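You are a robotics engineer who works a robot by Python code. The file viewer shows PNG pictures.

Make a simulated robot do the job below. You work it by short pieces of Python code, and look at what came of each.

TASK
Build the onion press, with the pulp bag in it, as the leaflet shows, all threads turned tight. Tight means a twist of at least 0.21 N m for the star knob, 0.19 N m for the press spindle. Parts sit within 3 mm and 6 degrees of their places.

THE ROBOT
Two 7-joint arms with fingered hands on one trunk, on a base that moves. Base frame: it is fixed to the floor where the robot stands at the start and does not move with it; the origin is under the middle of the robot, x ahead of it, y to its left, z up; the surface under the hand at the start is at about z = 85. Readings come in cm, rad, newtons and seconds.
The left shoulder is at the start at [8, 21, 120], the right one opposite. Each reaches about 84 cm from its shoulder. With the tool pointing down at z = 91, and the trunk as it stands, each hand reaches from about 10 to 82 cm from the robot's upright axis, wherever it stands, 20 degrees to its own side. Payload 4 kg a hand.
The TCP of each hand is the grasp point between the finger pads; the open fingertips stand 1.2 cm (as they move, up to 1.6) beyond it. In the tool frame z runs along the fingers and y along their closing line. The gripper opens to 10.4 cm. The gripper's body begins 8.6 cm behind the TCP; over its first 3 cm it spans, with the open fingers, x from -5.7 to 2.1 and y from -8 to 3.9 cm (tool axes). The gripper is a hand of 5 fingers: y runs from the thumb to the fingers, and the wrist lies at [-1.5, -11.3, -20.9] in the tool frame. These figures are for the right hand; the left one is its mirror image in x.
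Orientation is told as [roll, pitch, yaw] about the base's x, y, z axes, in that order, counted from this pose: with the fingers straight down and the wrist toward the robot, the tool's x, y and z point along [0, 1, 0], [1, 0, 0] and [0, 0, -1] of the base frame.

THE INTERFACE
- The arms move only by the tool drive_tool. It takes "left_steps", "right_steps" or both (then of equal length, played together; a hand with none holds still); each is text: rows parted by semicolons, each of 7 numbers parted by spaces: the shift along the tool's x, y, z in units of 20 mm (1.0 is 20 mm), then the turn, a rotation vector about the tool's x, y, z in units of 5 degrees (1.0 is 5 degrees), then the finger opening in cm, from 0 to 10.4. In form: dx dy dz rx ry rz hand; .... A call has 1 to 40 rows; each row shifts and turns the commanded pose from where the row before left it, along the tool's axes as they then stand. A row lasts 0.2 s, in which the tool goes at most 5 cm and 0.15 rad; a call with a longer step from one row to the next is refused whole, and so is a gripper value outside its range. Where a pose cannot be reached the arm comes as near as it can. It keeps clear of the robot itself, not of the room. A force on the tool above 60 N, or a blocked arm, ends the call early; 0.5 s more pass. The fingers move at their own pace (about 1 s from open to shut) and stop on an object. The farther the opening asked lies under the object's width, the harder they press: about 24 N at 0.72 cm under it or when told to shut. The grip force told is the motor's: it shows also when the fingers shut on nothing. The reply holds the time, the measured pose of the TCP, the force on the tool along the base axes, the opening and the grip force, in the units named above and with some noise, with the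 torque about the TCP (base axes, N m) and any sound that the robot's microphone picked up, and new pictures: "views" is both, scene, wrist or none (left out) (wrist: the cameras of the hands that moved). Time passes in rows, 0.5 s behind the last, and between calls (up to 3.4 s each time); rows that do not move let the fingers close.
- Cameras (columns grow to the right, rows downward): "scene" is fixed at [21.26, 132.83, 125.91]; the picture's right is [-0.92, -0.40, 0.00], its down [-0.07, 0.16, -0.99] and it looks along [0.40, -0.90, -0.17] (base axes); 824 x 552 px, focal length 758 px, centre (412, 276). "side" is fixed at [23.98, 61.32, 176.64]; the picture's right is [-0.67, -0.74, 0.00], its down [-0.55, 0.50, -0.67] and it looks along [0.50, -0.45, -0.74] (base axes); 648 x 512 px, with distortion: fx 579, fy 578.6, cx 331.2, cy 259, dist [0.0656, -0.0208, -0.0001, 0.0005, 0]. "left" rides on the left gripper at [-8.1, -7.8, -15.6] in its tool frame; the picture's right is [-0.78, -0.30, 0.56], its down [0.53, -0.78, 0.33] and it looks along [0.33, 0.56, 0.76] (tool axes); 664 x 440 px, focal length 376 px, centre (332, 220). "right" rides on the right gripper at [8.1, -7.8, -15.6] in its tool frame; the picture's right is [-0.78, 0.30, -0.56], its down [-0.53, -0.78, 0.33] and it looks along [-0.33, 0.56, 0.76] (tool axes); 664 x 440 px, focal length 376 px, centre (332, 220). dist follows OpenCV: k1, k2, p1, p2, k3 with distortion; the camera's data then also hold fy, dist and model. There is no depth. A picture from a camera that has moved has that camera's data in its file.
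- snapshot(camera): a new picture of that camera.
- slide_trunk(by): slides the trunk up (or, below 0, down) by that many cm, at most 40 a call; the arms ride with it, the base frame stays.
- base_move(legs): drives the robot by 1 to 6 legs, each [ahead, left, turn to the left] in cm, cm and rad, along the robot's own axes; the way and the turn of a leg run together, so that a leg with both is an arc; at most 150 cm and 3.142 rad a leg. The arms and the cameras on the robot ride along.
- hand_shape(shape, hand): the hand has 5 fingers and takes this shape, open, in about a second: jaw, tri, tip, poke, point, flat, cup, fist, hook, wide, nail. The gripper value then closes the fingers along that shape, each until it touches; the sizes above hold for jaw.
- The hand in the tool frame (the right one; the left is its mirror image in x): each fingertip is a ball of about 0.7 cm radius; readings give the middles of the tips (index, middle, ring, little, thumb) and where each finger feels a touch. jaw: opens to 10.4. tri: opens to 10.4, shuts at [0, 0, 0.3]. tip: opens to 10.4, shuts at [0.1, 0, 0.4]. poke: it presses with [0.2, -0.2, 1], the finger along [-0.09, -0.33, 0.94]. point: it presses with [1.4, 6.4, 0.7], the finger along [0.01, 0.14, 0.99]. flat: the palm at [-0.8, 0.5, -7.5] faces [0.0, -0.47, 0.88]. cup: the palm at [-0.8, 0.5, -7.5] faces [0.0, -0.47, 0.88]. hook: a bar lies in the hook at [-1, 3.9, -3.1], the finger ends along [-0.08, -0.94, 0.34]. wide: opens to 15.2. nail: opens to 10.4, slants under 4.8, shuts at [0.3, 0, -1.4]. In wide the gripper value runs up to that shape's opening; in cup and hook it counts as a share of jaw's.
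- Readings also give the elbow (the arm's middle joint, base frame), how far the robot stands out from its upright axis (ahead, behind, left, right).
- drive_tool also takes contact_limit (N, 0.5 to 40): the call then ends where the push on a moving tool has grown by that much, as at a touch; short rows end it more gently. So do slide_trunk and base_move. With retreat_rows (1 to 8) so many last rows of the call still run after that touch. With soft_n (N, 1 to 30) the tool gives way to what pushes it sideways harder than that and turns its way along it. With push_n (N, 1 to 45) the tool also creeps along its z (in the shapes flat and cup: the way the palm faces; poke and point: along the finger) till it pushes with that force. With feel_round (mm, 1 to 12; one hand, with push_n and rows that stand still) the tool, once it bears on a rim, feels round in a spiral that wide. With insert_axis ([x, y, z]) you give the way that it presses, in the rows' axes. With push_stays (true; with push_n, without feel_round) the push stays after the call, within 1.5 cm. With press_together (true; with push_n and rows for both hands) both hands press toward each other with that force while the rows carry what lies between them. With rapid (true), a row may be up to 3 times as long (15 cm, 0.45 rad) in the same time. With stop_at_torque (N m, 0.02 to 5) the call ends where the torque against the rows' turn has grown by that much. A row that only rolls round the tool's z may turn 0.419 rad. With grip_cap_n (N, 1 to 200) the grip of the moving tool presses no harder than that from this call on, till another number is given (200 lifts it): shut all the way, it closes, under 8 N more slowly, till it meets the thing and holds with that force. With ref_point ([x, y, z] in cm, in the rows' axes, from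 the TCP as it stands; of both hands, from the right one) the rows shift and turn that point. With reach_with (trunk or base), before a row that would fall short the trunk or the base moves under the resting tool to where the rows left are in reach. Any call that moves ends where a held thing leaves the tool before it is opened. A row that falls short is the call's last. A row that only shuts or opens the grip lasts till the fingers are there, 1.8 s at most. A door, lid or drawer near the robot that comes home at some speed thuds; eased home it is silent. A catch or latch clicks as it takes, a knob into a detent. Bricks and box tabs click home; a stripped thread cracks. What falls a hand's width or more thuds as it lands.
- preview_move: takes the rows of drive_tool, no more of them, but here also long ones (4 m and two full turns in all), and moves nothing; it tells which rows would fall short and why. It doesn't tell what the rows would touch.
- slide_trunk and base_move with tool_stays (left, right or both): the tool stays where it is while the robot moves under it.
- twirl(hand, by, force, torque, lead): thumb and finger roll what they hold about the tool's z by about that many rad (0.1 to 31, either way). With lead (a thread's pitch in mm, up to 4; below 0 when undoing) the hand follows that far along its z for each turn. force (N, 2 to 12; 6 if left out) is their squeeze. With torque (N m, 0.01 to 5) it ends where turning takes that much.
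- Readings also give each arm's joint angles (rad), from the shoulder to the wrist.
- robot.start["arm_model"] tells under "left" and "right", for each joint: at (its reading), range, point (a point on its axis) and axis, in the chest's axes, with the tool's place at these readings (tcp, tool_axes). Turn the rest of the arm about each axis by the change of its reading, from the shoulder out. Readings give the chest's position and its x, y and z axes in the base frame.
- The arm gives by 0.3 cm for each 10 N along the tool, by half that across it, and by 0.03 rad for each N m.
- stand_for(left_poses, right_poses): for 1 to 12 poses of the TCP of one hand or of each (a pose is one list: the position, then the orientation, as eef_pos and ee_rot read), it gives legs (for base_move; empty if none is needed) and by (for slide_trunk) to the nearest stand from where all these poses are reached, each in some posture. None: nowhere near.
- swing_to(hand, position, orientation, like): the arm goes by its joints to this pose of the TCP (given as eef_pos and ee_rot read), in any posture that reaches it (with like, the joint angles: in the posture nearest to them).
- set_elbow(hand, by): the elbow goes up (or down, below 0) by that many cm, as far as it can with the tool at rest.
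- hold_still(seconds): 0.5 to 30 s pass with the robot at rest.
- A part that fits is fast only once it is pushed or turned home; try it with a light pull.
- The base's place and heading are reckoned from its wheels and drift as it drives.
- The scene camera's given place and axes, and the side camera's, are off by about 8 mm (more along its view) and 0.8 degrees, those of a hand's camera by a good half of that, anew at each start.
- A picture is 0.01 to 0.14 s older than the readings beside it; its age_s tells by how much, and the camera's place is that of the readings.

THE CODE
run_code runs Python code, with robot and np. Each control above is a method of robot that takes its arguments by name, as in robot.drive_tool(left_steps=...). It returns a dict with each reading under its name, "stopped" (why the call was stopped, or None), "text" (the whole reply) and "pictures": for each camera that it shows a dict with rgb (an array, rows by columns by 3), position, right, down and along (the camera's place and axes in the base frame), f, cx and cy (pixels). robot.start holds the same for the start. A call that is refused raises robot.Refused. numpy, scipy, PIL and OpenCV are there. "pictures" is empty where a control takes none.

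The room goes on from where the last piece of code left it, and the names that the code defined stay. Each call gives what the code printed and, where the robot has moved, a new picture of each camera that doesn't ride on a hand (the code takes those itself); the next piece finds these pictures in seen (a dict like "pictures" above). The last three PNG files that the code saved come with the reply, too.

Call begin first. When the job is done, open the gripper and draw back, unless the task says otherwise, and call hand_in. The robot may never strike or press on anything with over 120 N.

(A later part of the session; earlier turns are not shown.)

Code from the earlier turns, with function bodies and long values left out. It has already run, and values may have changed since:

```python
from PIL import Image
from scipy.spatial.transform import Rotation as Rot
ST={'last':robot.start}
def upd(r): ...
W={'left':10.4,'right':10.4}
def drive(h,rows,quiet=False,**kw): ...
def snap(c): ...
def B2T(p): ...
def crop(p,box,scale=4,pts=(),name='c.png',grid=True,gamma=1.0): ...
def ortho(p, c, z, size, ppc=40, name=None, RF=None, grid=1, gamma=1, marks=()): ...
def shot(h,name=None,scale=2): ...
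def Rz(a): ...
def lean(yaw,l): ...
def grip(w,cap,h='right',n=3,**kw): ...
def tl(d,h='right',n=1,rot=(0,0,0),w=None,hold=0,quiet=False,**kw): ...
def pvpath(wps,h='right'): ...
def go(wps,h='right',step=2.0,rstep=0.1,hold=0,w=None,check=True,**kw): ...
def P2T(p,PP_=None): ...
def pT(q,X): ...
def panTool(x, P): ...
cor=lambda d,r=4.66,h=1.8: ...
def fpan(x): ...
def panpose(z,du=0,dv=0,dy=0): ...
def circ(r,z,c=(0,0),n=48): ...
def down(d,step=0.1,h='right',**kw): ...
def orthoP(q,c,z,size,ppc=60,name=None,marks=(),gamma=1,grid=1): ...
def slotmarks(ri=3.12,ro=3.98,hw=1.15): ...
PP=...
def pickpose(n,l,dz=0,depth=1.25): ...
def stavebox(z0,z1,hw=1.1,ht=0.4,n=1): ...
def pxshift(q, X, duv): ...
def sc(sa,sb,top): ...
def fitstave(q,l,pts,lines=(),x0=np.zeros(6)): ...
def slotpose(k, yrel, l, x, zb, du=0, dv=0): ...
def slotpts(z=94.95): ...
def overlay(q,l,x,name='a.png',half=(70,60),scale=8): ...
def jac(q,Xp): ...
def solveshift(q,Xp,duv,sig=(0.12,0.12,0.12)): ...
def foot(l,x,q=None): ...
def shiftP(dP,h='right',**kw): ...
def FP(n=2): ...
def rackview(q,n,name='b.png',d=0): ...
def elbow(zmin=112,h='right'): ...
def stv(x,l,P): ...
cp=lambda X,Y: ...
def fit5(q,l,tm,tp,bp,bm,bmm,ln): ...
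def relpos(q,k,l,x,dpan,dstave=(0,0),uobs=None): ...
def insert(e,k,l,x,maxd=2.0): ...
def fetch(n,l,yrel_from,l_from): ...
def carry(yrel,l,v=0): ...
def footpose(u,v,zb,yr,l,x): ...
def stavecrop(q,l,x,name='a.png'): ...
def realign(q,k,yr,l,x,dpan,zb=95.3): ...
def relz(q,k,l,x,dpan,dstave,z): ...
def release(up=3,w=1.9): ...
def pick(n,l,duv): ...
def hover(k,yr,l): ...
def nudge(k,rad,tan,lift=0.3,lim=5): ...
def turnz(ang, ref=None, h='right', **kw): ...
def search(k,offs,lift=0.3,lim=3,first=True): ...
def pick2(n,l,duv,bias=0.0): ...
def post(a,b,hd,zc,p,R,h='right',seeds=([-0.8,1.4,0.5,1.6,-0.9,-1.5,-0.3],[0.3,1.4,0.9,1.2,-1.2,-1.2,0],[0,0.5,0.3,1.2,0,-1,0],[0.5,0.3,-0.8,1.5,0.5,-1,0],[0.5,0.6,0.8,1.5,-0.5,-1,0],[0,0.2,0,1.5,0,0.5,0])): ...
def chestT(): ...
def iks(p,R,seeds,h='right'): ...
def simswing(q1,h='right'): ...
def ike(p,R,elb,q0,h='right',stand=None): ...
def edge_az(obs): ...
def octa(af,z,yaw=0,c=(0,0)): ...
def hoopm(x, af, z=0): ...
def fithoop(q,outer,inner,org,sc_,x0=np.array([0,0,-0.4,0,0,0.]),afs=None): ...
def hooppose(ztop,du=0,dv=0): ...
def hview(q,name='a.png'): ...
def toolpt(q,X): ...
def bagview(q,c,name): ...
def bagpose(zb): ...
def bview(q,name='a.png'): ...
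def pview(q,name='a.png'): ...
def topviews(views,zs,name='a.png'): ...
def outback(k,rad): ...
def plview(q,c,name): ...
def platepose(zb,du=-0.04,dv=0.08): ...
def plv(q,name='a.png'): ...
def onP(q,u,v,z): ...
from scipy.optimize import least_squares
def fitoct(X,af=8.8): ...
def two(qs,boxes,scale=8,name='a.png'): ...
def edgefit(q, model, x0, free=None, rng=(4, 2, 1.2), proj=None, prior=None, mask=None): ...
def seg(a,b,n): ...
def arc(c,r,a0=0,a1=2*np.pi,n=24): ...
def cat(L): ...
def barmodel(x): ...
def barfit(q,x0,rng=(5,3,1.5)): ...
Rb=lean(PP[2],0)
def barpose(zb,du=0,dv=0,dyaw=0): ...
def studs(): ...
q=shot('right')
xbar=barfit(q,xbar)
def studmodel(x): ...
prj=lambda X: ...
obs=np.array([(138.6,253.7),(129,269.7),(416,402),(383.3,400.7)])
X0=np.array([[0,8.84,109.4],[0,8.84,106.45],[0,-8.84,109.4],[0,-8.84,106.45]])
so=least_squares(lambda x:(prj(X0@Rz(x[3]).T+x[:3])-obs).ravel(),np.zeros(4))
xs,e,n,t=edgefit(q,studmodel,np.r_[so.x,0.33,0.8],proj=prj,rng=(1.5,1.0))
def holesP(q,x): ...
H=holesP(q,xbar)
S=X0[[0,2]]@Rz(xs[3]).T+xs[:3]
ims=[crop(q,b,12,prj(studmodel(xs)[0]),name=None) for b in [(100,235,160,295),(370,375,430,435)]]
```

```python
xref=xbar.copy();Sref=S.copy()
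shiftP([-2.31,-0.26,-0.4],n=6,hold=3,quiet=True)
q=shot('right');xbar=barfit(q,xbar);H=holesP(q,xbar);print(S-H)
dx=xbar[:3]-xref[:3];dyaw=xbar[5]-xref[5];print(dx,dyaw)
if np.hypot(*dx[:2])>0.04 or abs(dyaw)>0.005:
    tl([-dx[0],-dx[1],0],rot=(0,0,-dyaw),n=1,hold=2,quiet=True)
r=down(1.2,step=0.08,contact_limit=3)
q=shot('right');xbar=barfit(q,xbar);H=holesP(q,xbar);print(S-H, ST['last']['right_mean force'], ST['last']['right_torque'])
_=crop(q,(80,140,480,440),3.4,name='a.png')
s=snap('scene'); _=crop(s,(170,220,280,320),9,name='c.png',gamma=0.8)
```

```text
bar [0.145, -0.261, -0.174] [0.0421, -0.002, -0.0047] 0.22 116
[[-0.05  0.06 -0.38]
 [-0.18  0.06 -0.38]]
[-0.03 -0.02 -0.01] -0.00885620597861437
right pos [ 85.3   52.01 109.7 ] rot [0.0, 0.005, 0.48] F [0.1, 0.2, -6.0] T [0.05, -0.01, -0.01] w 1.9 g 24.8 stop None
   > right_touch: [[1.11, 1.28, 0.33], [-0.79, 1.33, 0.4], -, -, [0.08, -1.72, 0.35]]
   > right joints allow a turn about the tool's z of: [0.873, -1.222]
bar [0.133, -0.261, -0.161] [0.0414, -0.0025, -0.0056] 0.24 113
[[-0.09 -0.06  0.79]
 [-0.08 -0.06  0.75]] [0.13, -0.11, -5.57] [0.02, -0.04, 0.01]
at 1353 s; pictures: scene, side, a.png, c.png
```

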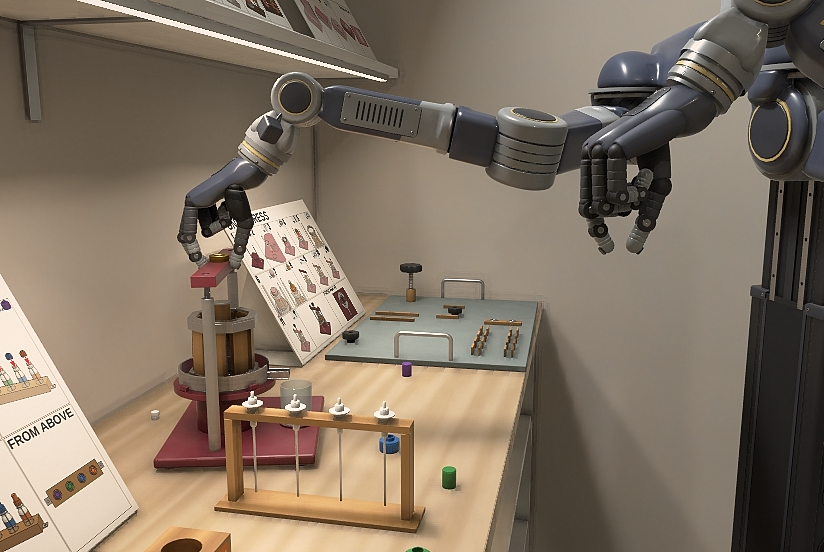

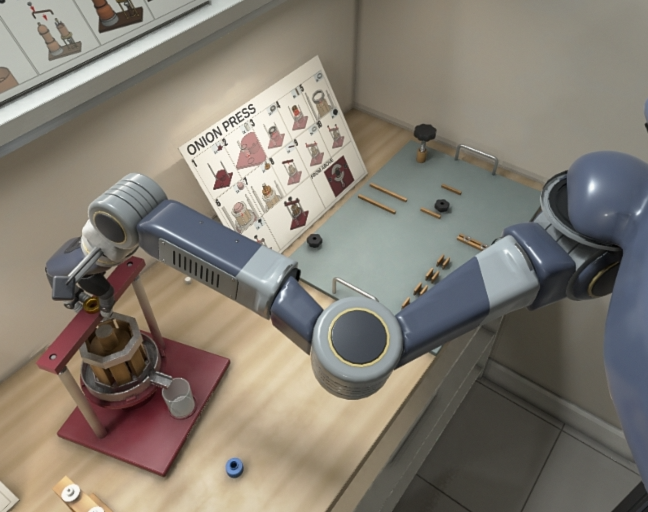

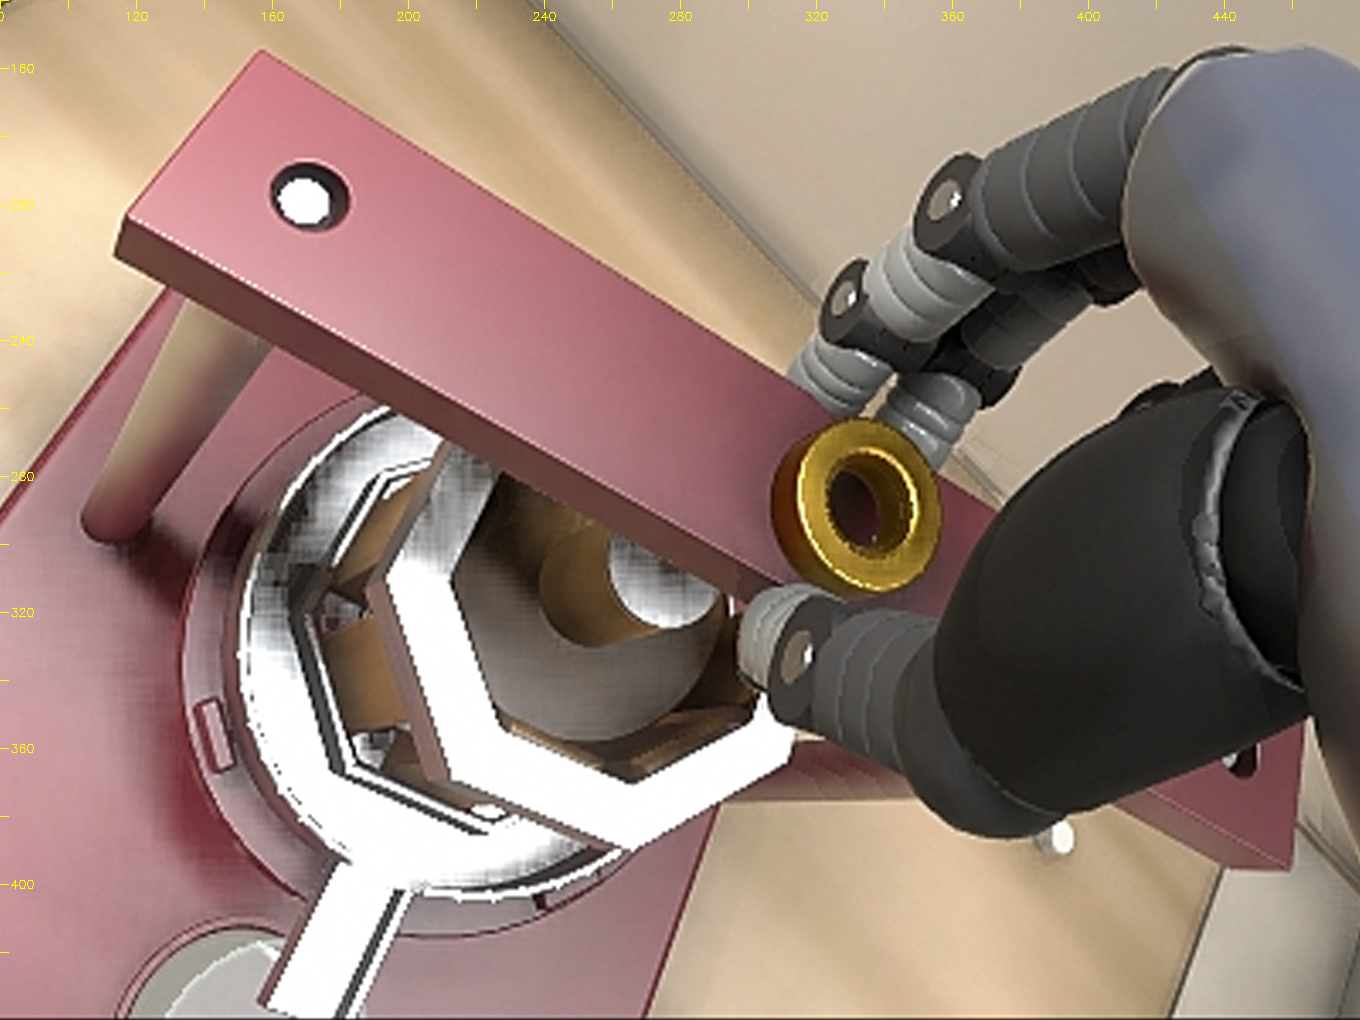

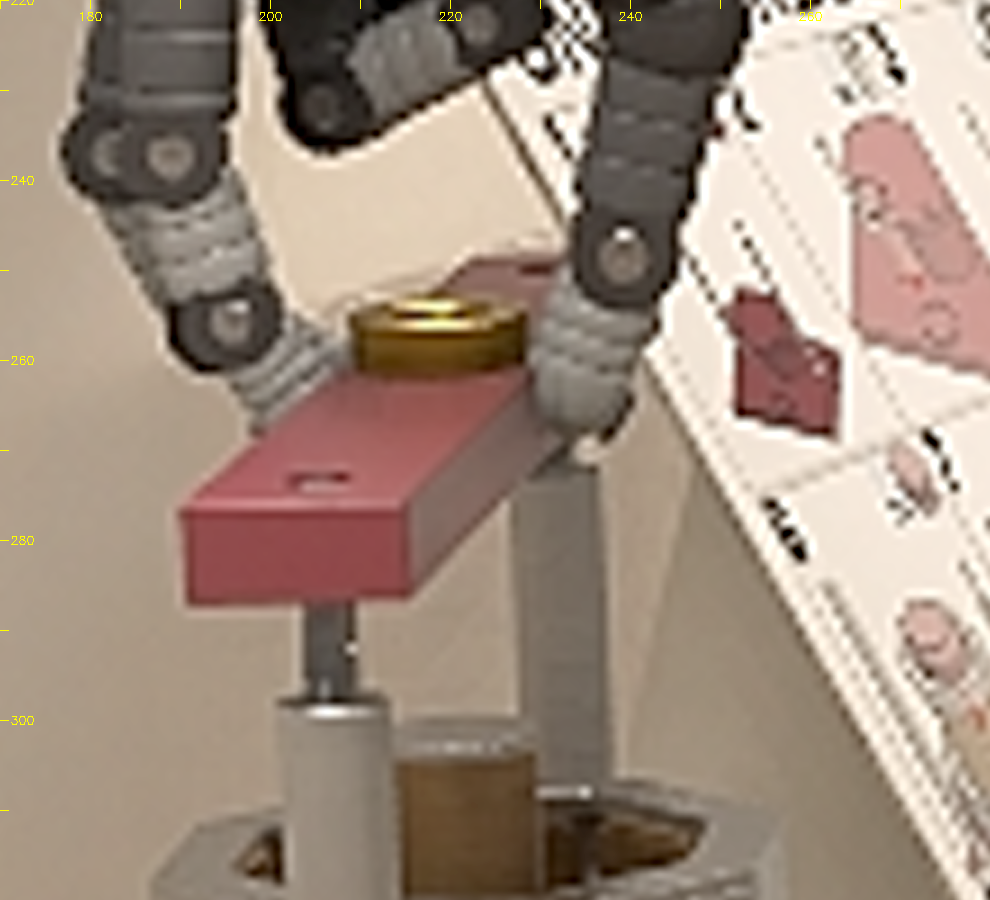

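```python
r=down(2.6,step=0.08,contact_limit=5)
q=shot('right');xbar=barfit(q,xbar);H=holesP(q,xbar);print(H, ST['last']['right_mean force'], ST['last']['right_torque'])
_=crop(q,(80,140,480,440),3.4,name='a.png')
s=snap('scene'); _=crop(s,(170,220,280,320),9,name='c.png',gamma=0.8)
```

```text
right pos [ 85.23  51.92 107.74] rot [0.0, 0.005, 0.482] F [-0.2, 1.6, -2.3] T [0.03, -0.04, 0.1] w 1.97 g 23.9 stop stopped in row 27 (right hand): the force on the tool changed by as much as was asked; the commanded pose now lies on the row's line, as far along as the tool got
   > right_touch: [[0.73, 1.22, 0.41], [-0.88, 1.32, 0.4], -, -, [-0.02, -1.71, 0.26]]
   > right joints allow a turn about the tool's z of: [0.873, -1.222]
   > stopped in row 27 (right hand): the force on the tool changed by as much as was asked; the commanded pose now lies on the row's line, as far along as the tool got
bar [0.028, -0.249, -0.213] [0.0448, 0.0121, -0.0142] 0.24 111
[[ -0.17   8.68 106.82]
 [  0.01  -8.99 106.6 ]] [-0.94, 2.08, -2.58] [-0.01, -0.02, 0.06]
at 1359 s; pictures: scene, side, a.png, c.png
```

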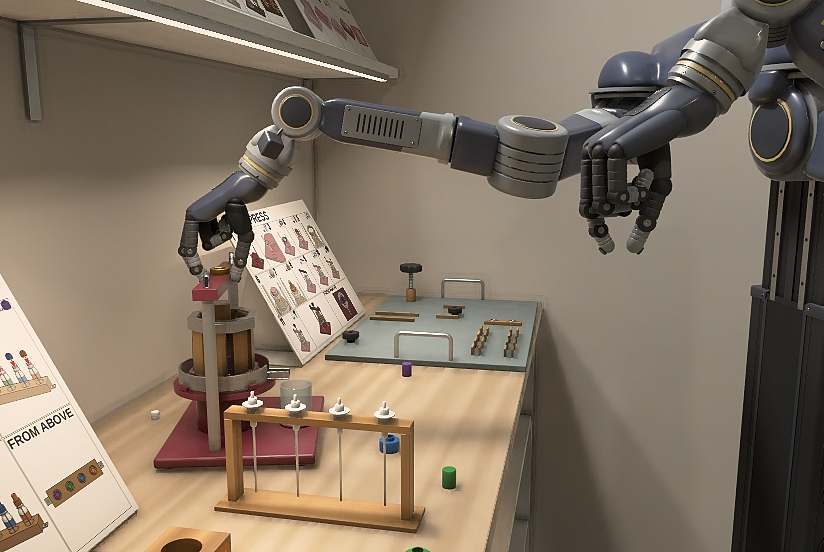

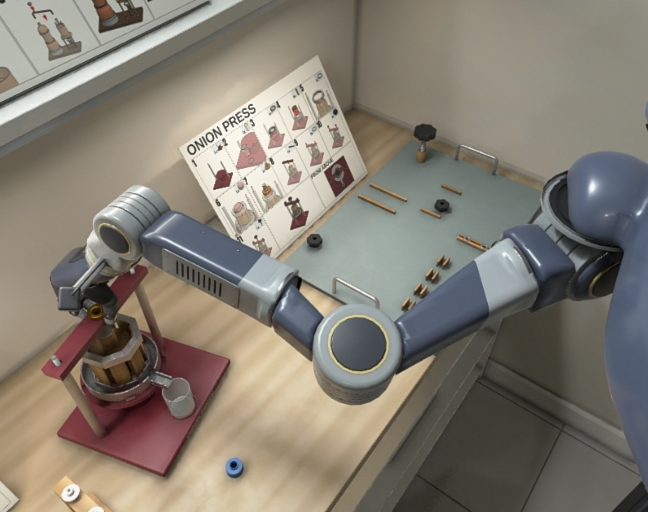

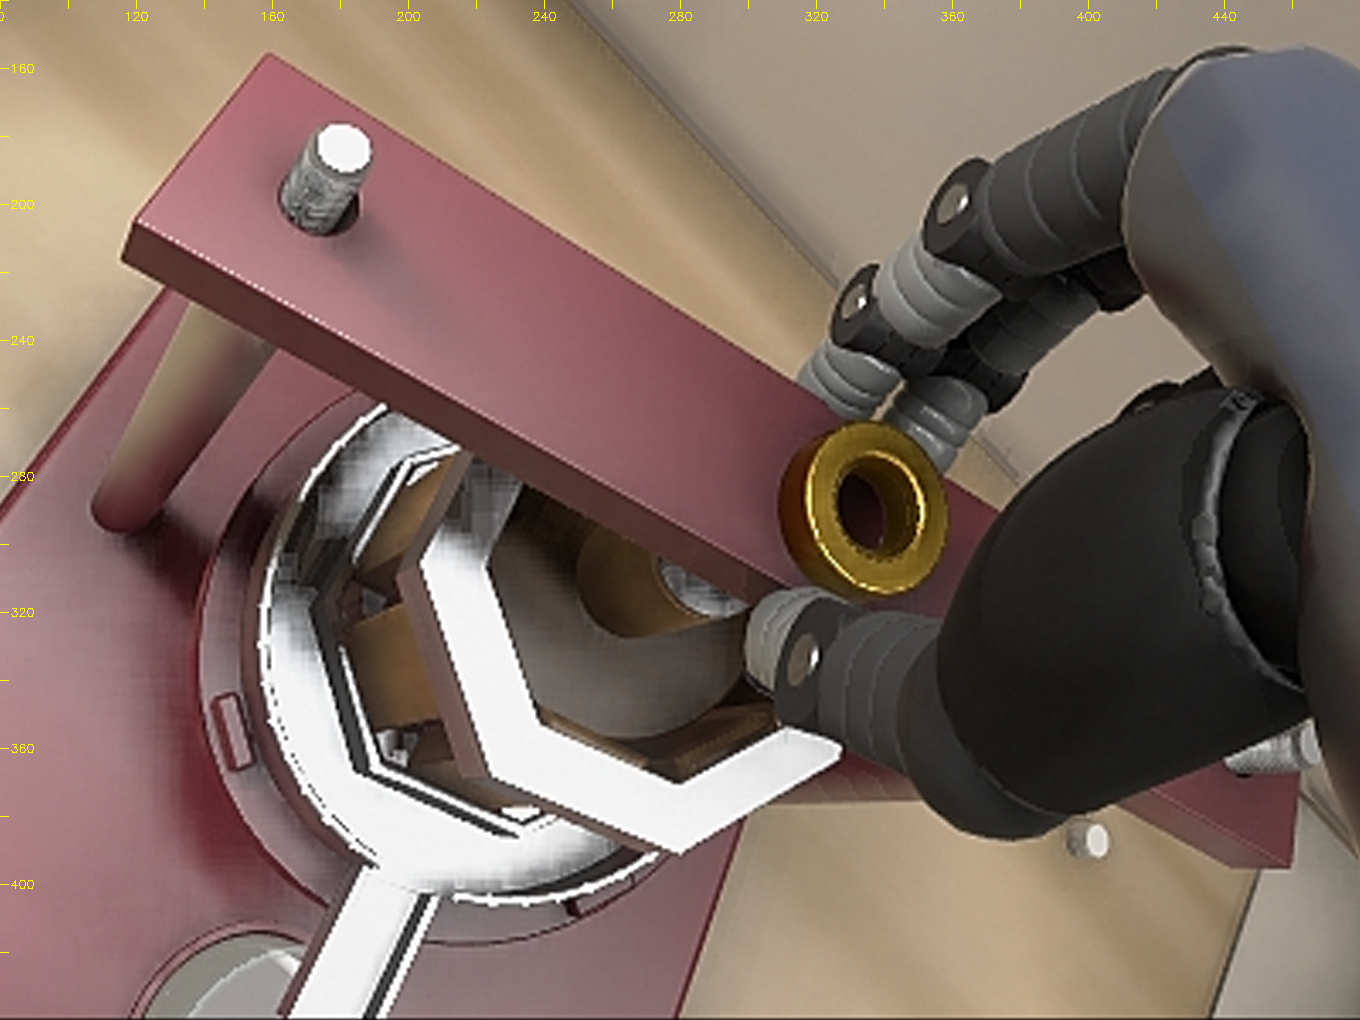

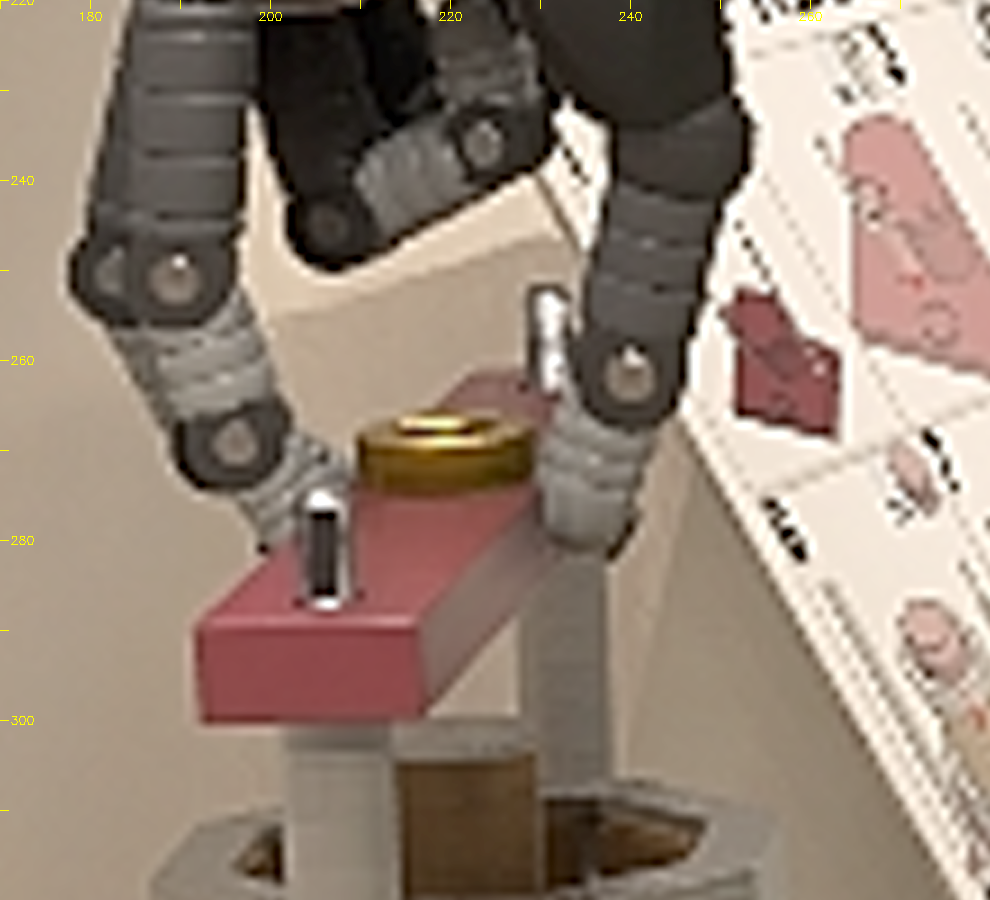

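```python
shiftP([0.0,0.12,0],n=2,hold=2)
r=down(0.5,step=0.05,contact_limit=6)
q=shot('right');xbar=barfit(q,xbar);H=holesP(q,xbar);print(H, ST['last']['right_mean force'], ST['last']['right_torque'])
s=snap('scene'); _=crop(s,(170,220,280,320),9,name='c.png',gamma=0.8)
```

```text
right pos [ 85.2   51.92 107.74] rot [0.0, 0.005, 0.48] F [-0.7, 0.7, -3.7] T [-0.02, -0.02, 0.02] w 1.97 g 24.2 stop None
   > right_touch: [[0.81, 1.3, 0.41], [-0.91, 1.32, 0.39], -, -, [-0.03, -1.67, 0.29]]
   > right joints allow a turn about the tool's z of: [0.873, -1.222]
right pos [ 85.19  51.97 107.73] rot [0.0, 0.005, 0.48] F [0.0, -1.7, -1.9] T [0.01, -0.03, -0.03] w 1.98 g 23.7 stop stopped in row 8 (right hand): the force on the tool changed by as much as was asked; the commanded pose now lies on the row's line, as far along as the tool got
   > right_touch: [[0.63, 1.33, 0.34], [-0.89, 1.3, 0.4], -, -, [0.03, -1.65, 0.27]]
   > right joints allow a turn about the tool's z of: [0.873, -1.222]
   > stopped in row 8 (right hand): the force on the tool changed by as much as was asked; the commanded pose now lies on the row's line, as far along as the tool got
bar [0.005, -0.244, -0.181] [0.0408, 0.0085, -0.0036] 0.11 103
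[[  0.03   8.77 106.84]
 [ -0.02  -8.91 106.69]] [-0.34, -1.33, -2.29] [0.04, -0.01, -0.04]
at 1363 s; pictures: scene, side, c.png
```

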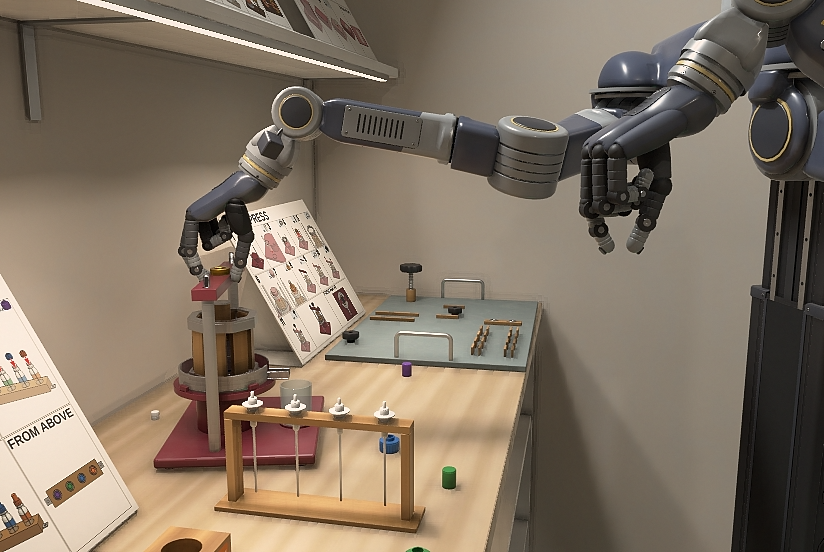

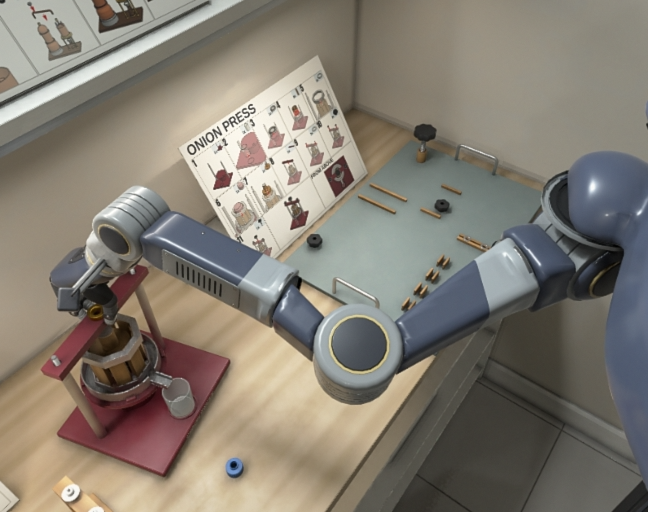

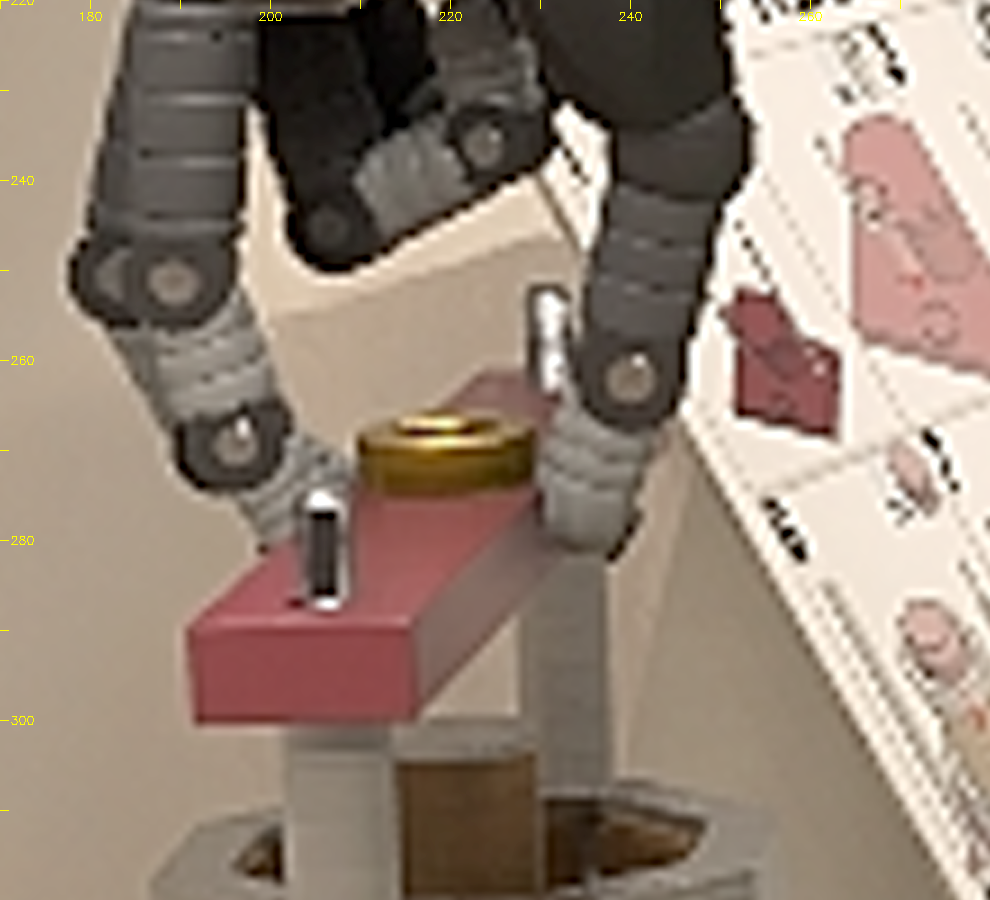

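```python
shiftP([0.0,-0.05,0],n=1,hold=1,quiet=True)
grip(0,5,n=3,quiet=True)
r=drive('right',[[0,0,0,0,0,0,w] for w in (2.6,3.0,3.4,3.8,4.2,4.2,4.2)])
down(-3.0,step=0.5,quiet=True)
go([(P2T([0,-4,112]),Rb)],hold=2,quiet=True)
qa=shot('right','a.png')
s=snap('scene'); _=crop(s,(170,240,280,340),9,name='c.png',gamma=0.8)
_=orthoP(qa,(0,0),107.65,(10,24),55,name='b.png',marks=np.vstack([circ(0.49,0,(0,8.84),16),circ(0.49,0,(0,-8.84),16),[[a,b,0] for a in(-1.5,1.5) for b in np.linspace(-10.4,10.4,21)]])[:,:2])
```

```text
right pos [ 85.23  51.91 107.74] rot [0.0, 0.006, 0.479] F [-0.3, -0.3, 0.0] T [0.01, -0.01, 0.01] w 4.22 g 0.0 stop None
   > right joints allow a turn about the tool's z of: [0.873, -1.222]
every row is in reach
at 1371 s; pictures: scene, side, a.png, c.png, b.png
```

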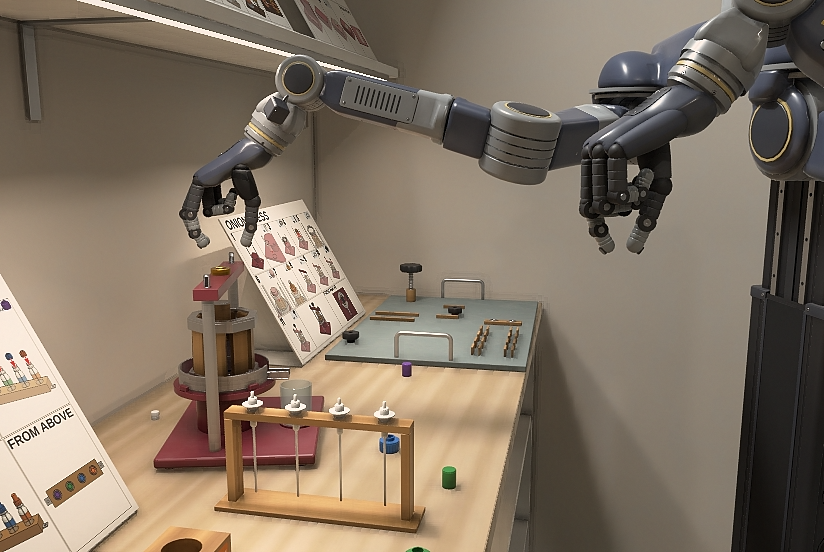

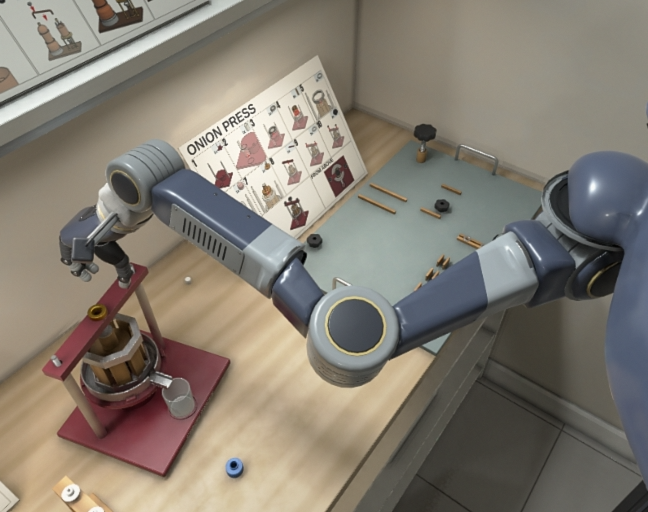

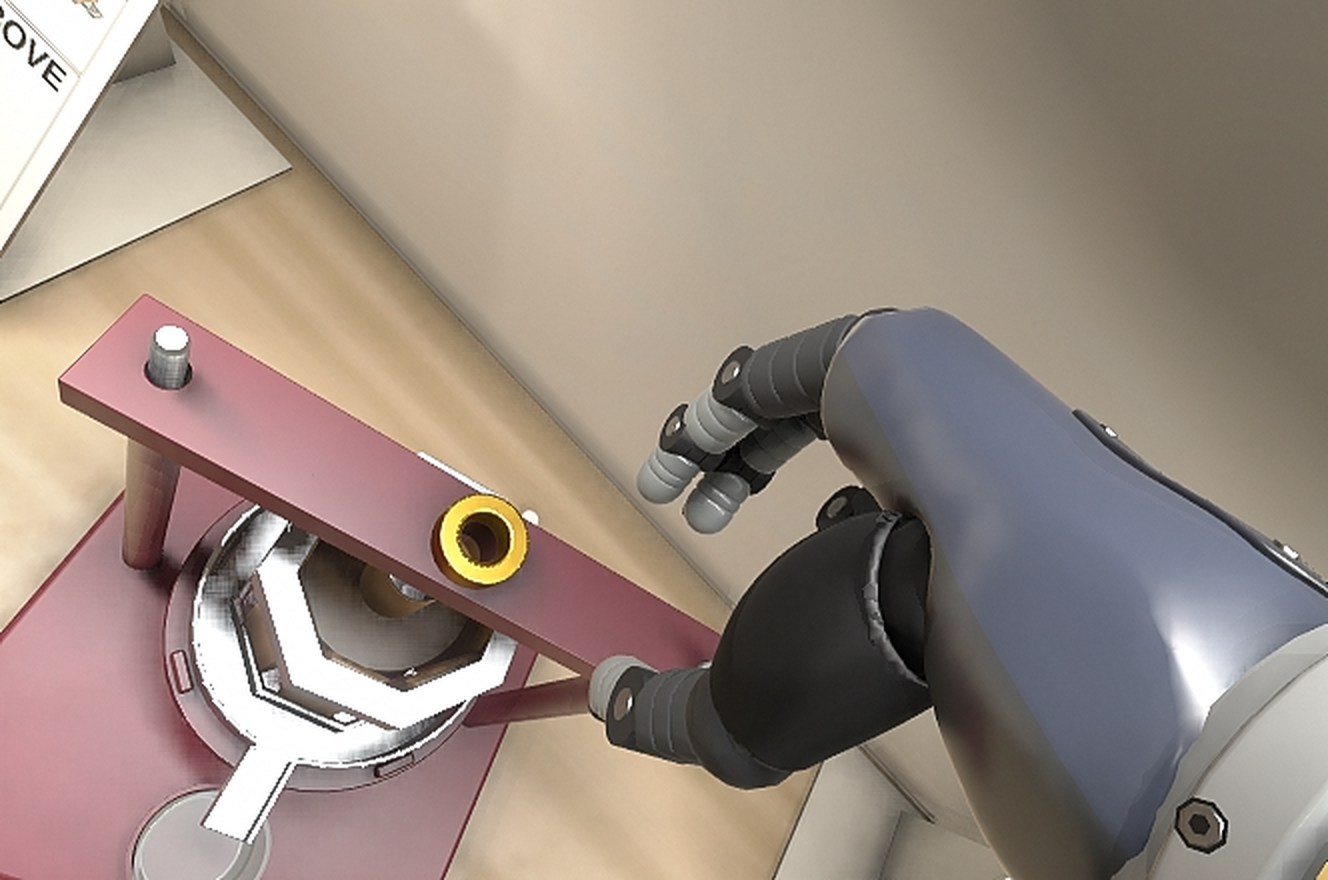

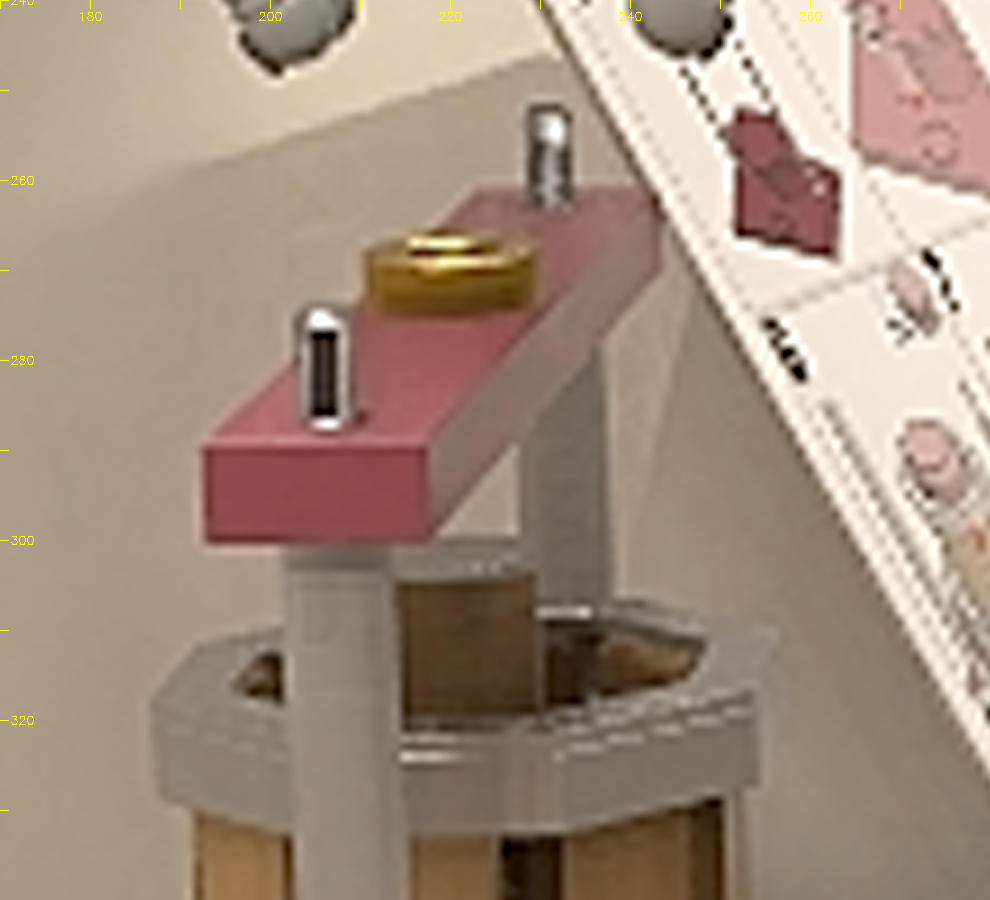

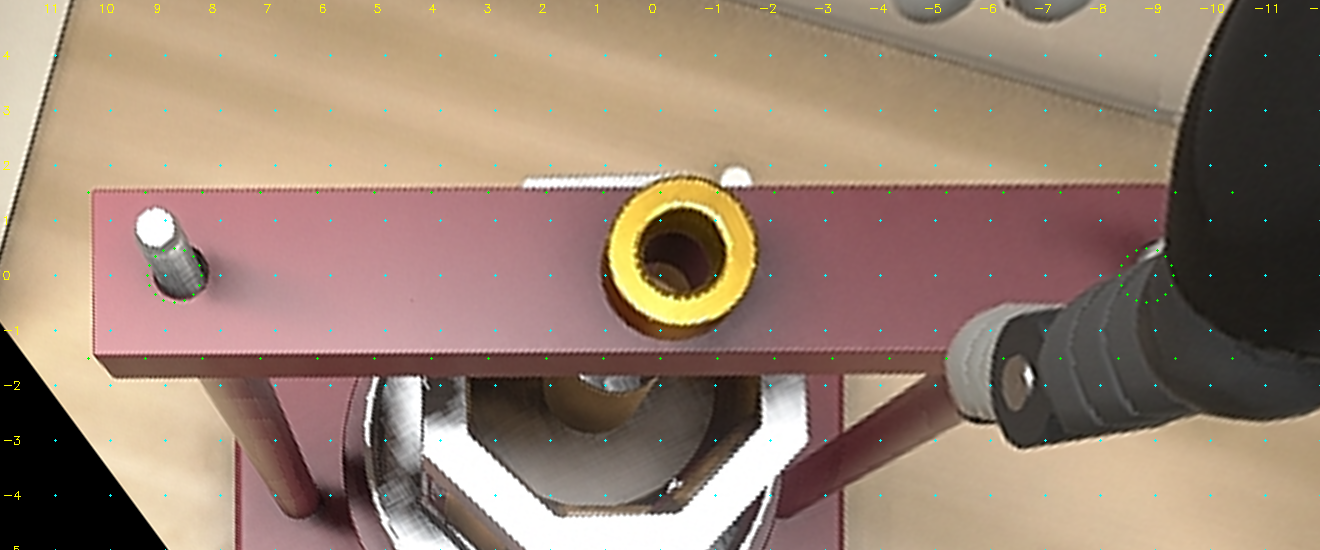

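```python
r=go([(np.array([80,20,112.]),lean(0.1,0)),(np.array([72,-10,104.]),lean(0,0)),(np.array([63,-37,93.]),lean(-0.2,0))],hold=3,quiet=True)
print(ST['last']['right_elbow'],ST['last']['right_joint angles'])
qw1=shot('right','a.png')
i1=ortho(qw1,(62.3,-33.1),86.9,(9,6),110,None)
r=go([(np.array([60,-32,91.]),lean(-0.5,0))],hold=3,quiet=True)
qw2=shot('right','b.png')
i2=ortho(qw2,(62.3,-33.1),86.9,(9,6),110,None)
Image.fromarray(np.hstack([i1,i2])).save('c.png')
```

```text
every row is in reach
[67.52, 3.85, 114.46] [0.803, 1.178, 1.644, 1.621, -0.553, -1.693, -1.813]
every row is in reach
at 1384 s; pictures: scene, side, a.png, b.png, c.png
```

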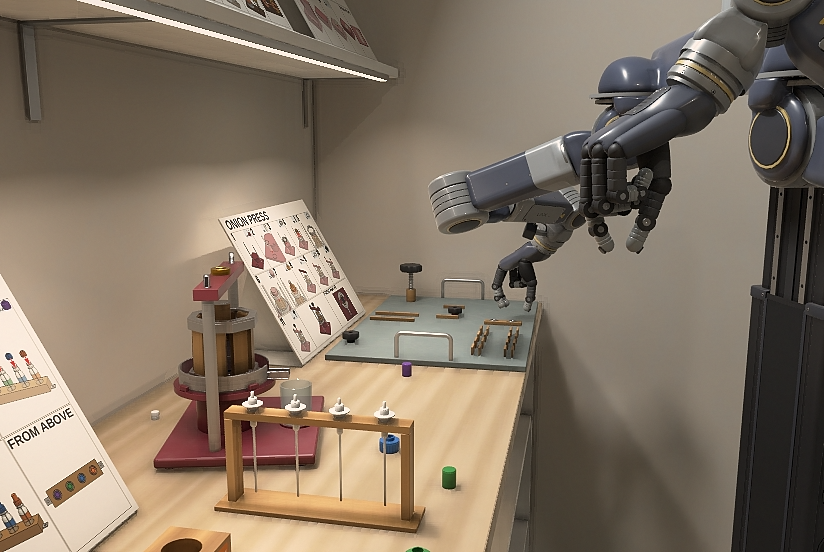

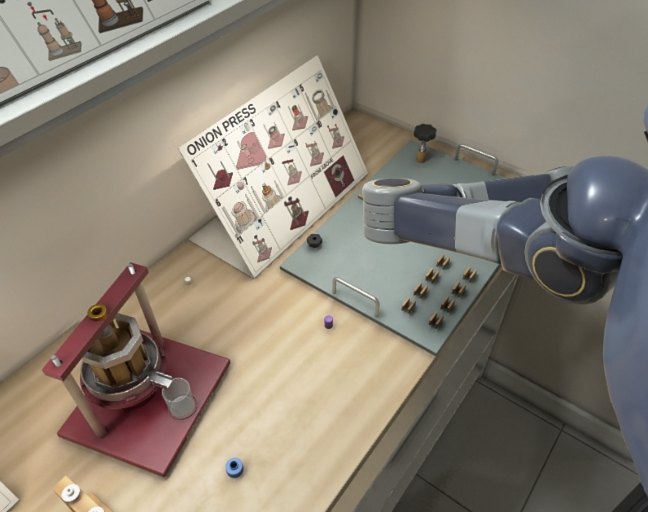

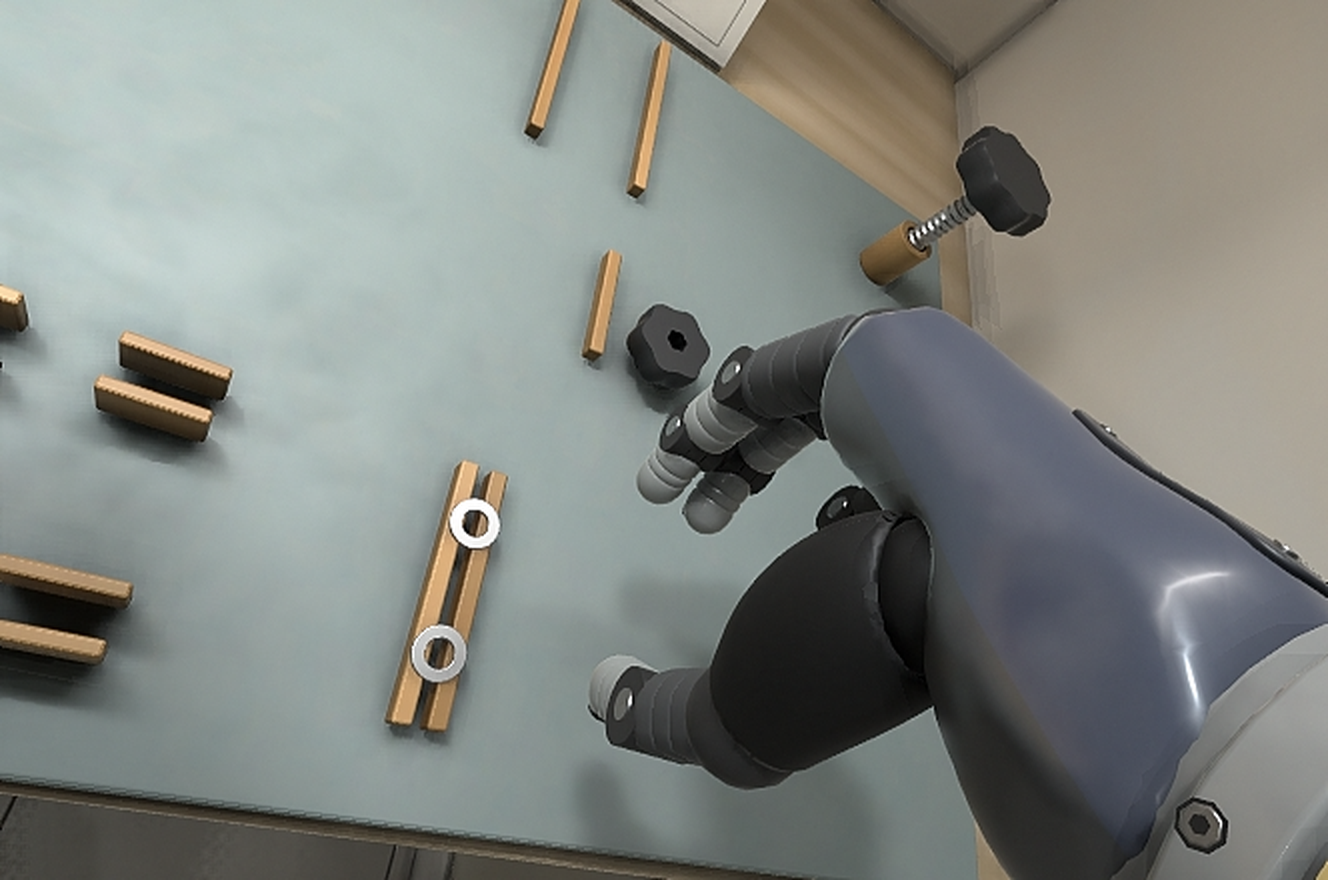

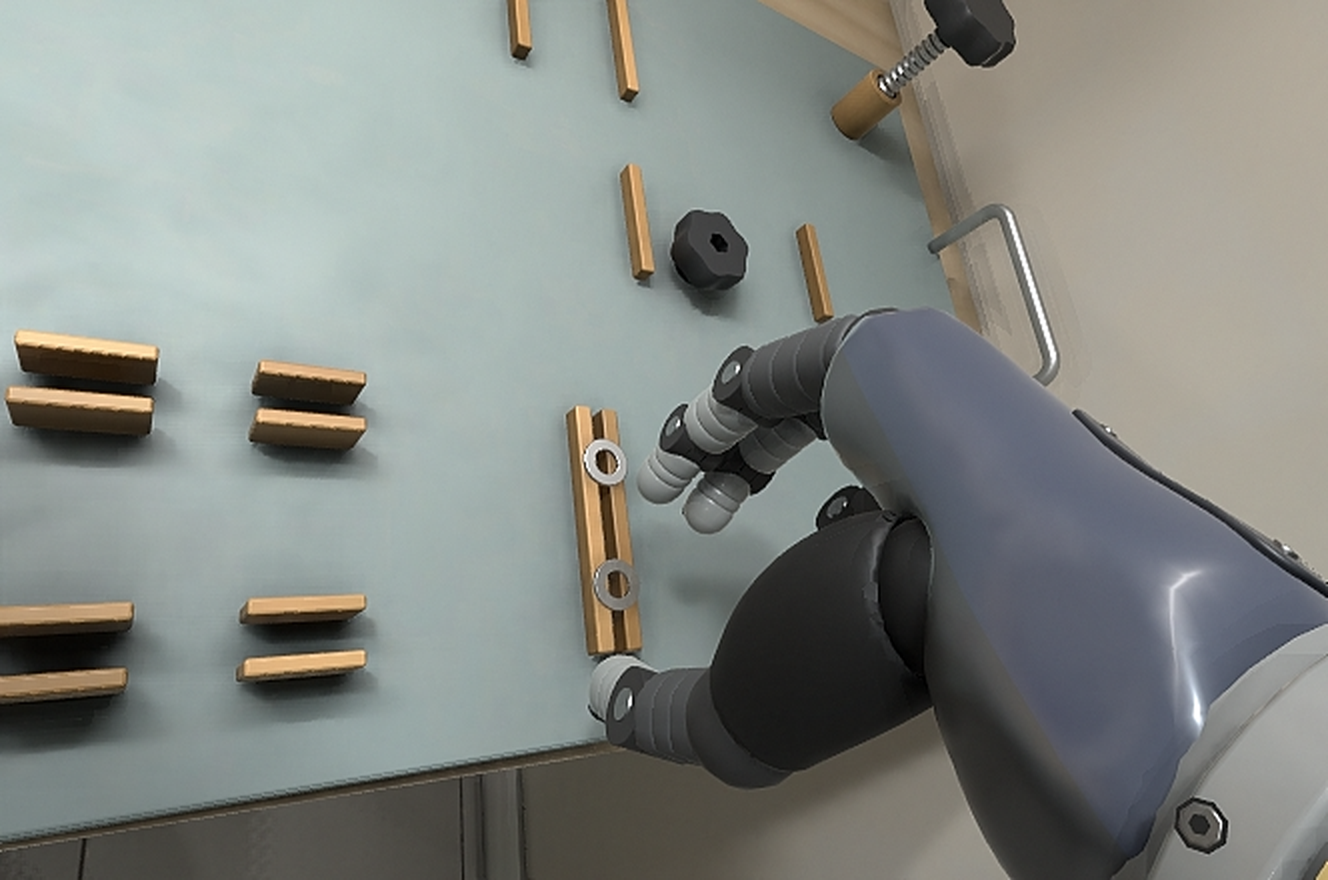

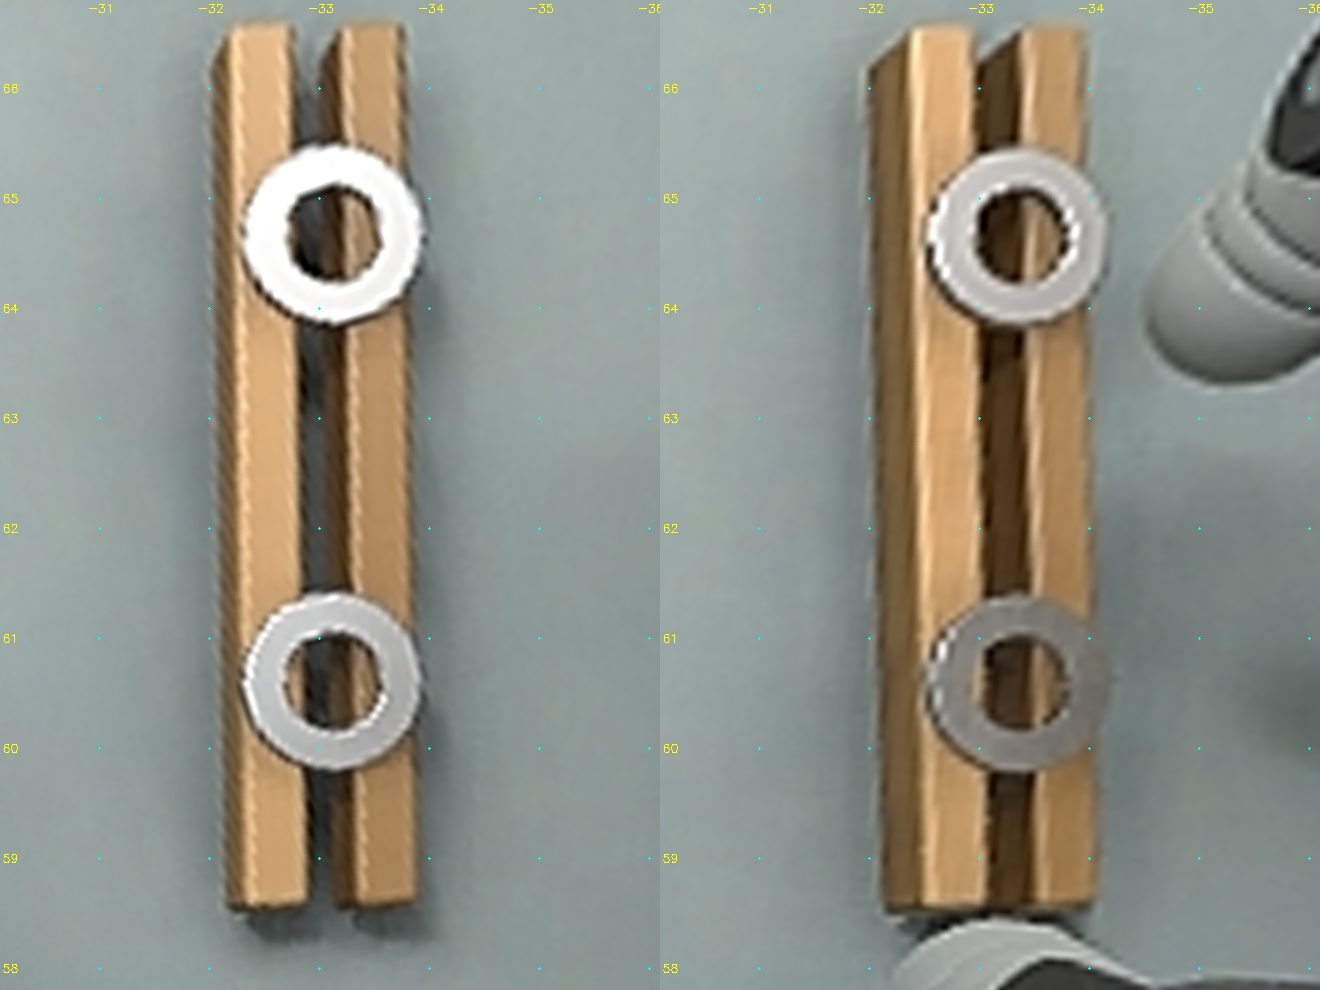

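```python
def washmodel(x): return cat([arc(x[:3],x[3],n=28),arc(x[:3],x[4],n=16)])
def tri2(qs,cs,z0):
    # cs: centres found on plane z0 in each view -> intersect the rays
    A=np.zeros((3,3));b=np.zeros(3)
    for qq,c in zip(qs,cs):
        o=B2T(np.array(qq['position']));d=np.array([c[0],c[1],z0])-o;d/=np.linalg.norm(d);M=np.eye(3)-np.outer(d,d);A+=M;b+=M@o
    return np.linalg.solve(A,b)
WS=[]
for a0 in (64.67,60.6):
    cs=[]
    for qq,b0 in((qw1,-33.12),(qw2,-33.36)):
        x,e,n,t=edgefit(qq,washmodel,[a0,b0,86.9,0.82,0.43],free=[0,1,3,4],proj=lambda X:pT(qq,X),rng=(1.5,1));print(x,e,n);cs.append(x[:2])
    WS.append(tri2((qw1,qw2),cs,86.9))
print(WS)
Rw=lean(0.01,0)
go([(np.array([64.6,-33.2,92.]),Rw)],quiet=True)
upd(robot.hand_shape(shape='nail',hand='right'));W['right']=ST['last']['right_width']
grip(2.6,5,n=4)
print(ST['last']['right_fingertips'])
print(pvpath([(np.array([64.6,-33.2,86.]),Rw),(np.array([60.6,-33.2,86.]),Rw)],'right'))
q=shot('right');_=crop(q,(260,200,420,360),7,name='a.png',gamma=0.8)
```

```text
[ 64.68 -33.13  86.9    0.79   0.45] 0.13 44
[ 64.66 -33.37  86.9    0.79   0.44] 0.04 44
[ 60.61 -33.12  86.9    0.79   0.45] 0.05 44
[ 60.59 -33.37  86.9    0.82   0.44] 0.17 34
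[array([ 64.39, -32.91,  87.65]), array([ 60.46, -32.9 ,  87.68])]
every row is in reach
right pos [ 69.91 -19.19  92.15] rot [-0.001, -0.001, 0.216] F [0.3, 0.9, 0.5] T [-0.01, -0.01, 0.02] w 2.53 g 0.1 stop None
   > right joints allow a turn about the tool's z of: [1.571, -1.396]
[[0.28, 2.07, -1.46], [-0.87, -0.39, -4.65], [-2.59, -0.65, -5.48], [-3.5, -0.7, -6.23], [0.19, -2.17, -1.48]]
every row is in reach
True
at 1389 s; pictures: scene, side, a.png
```

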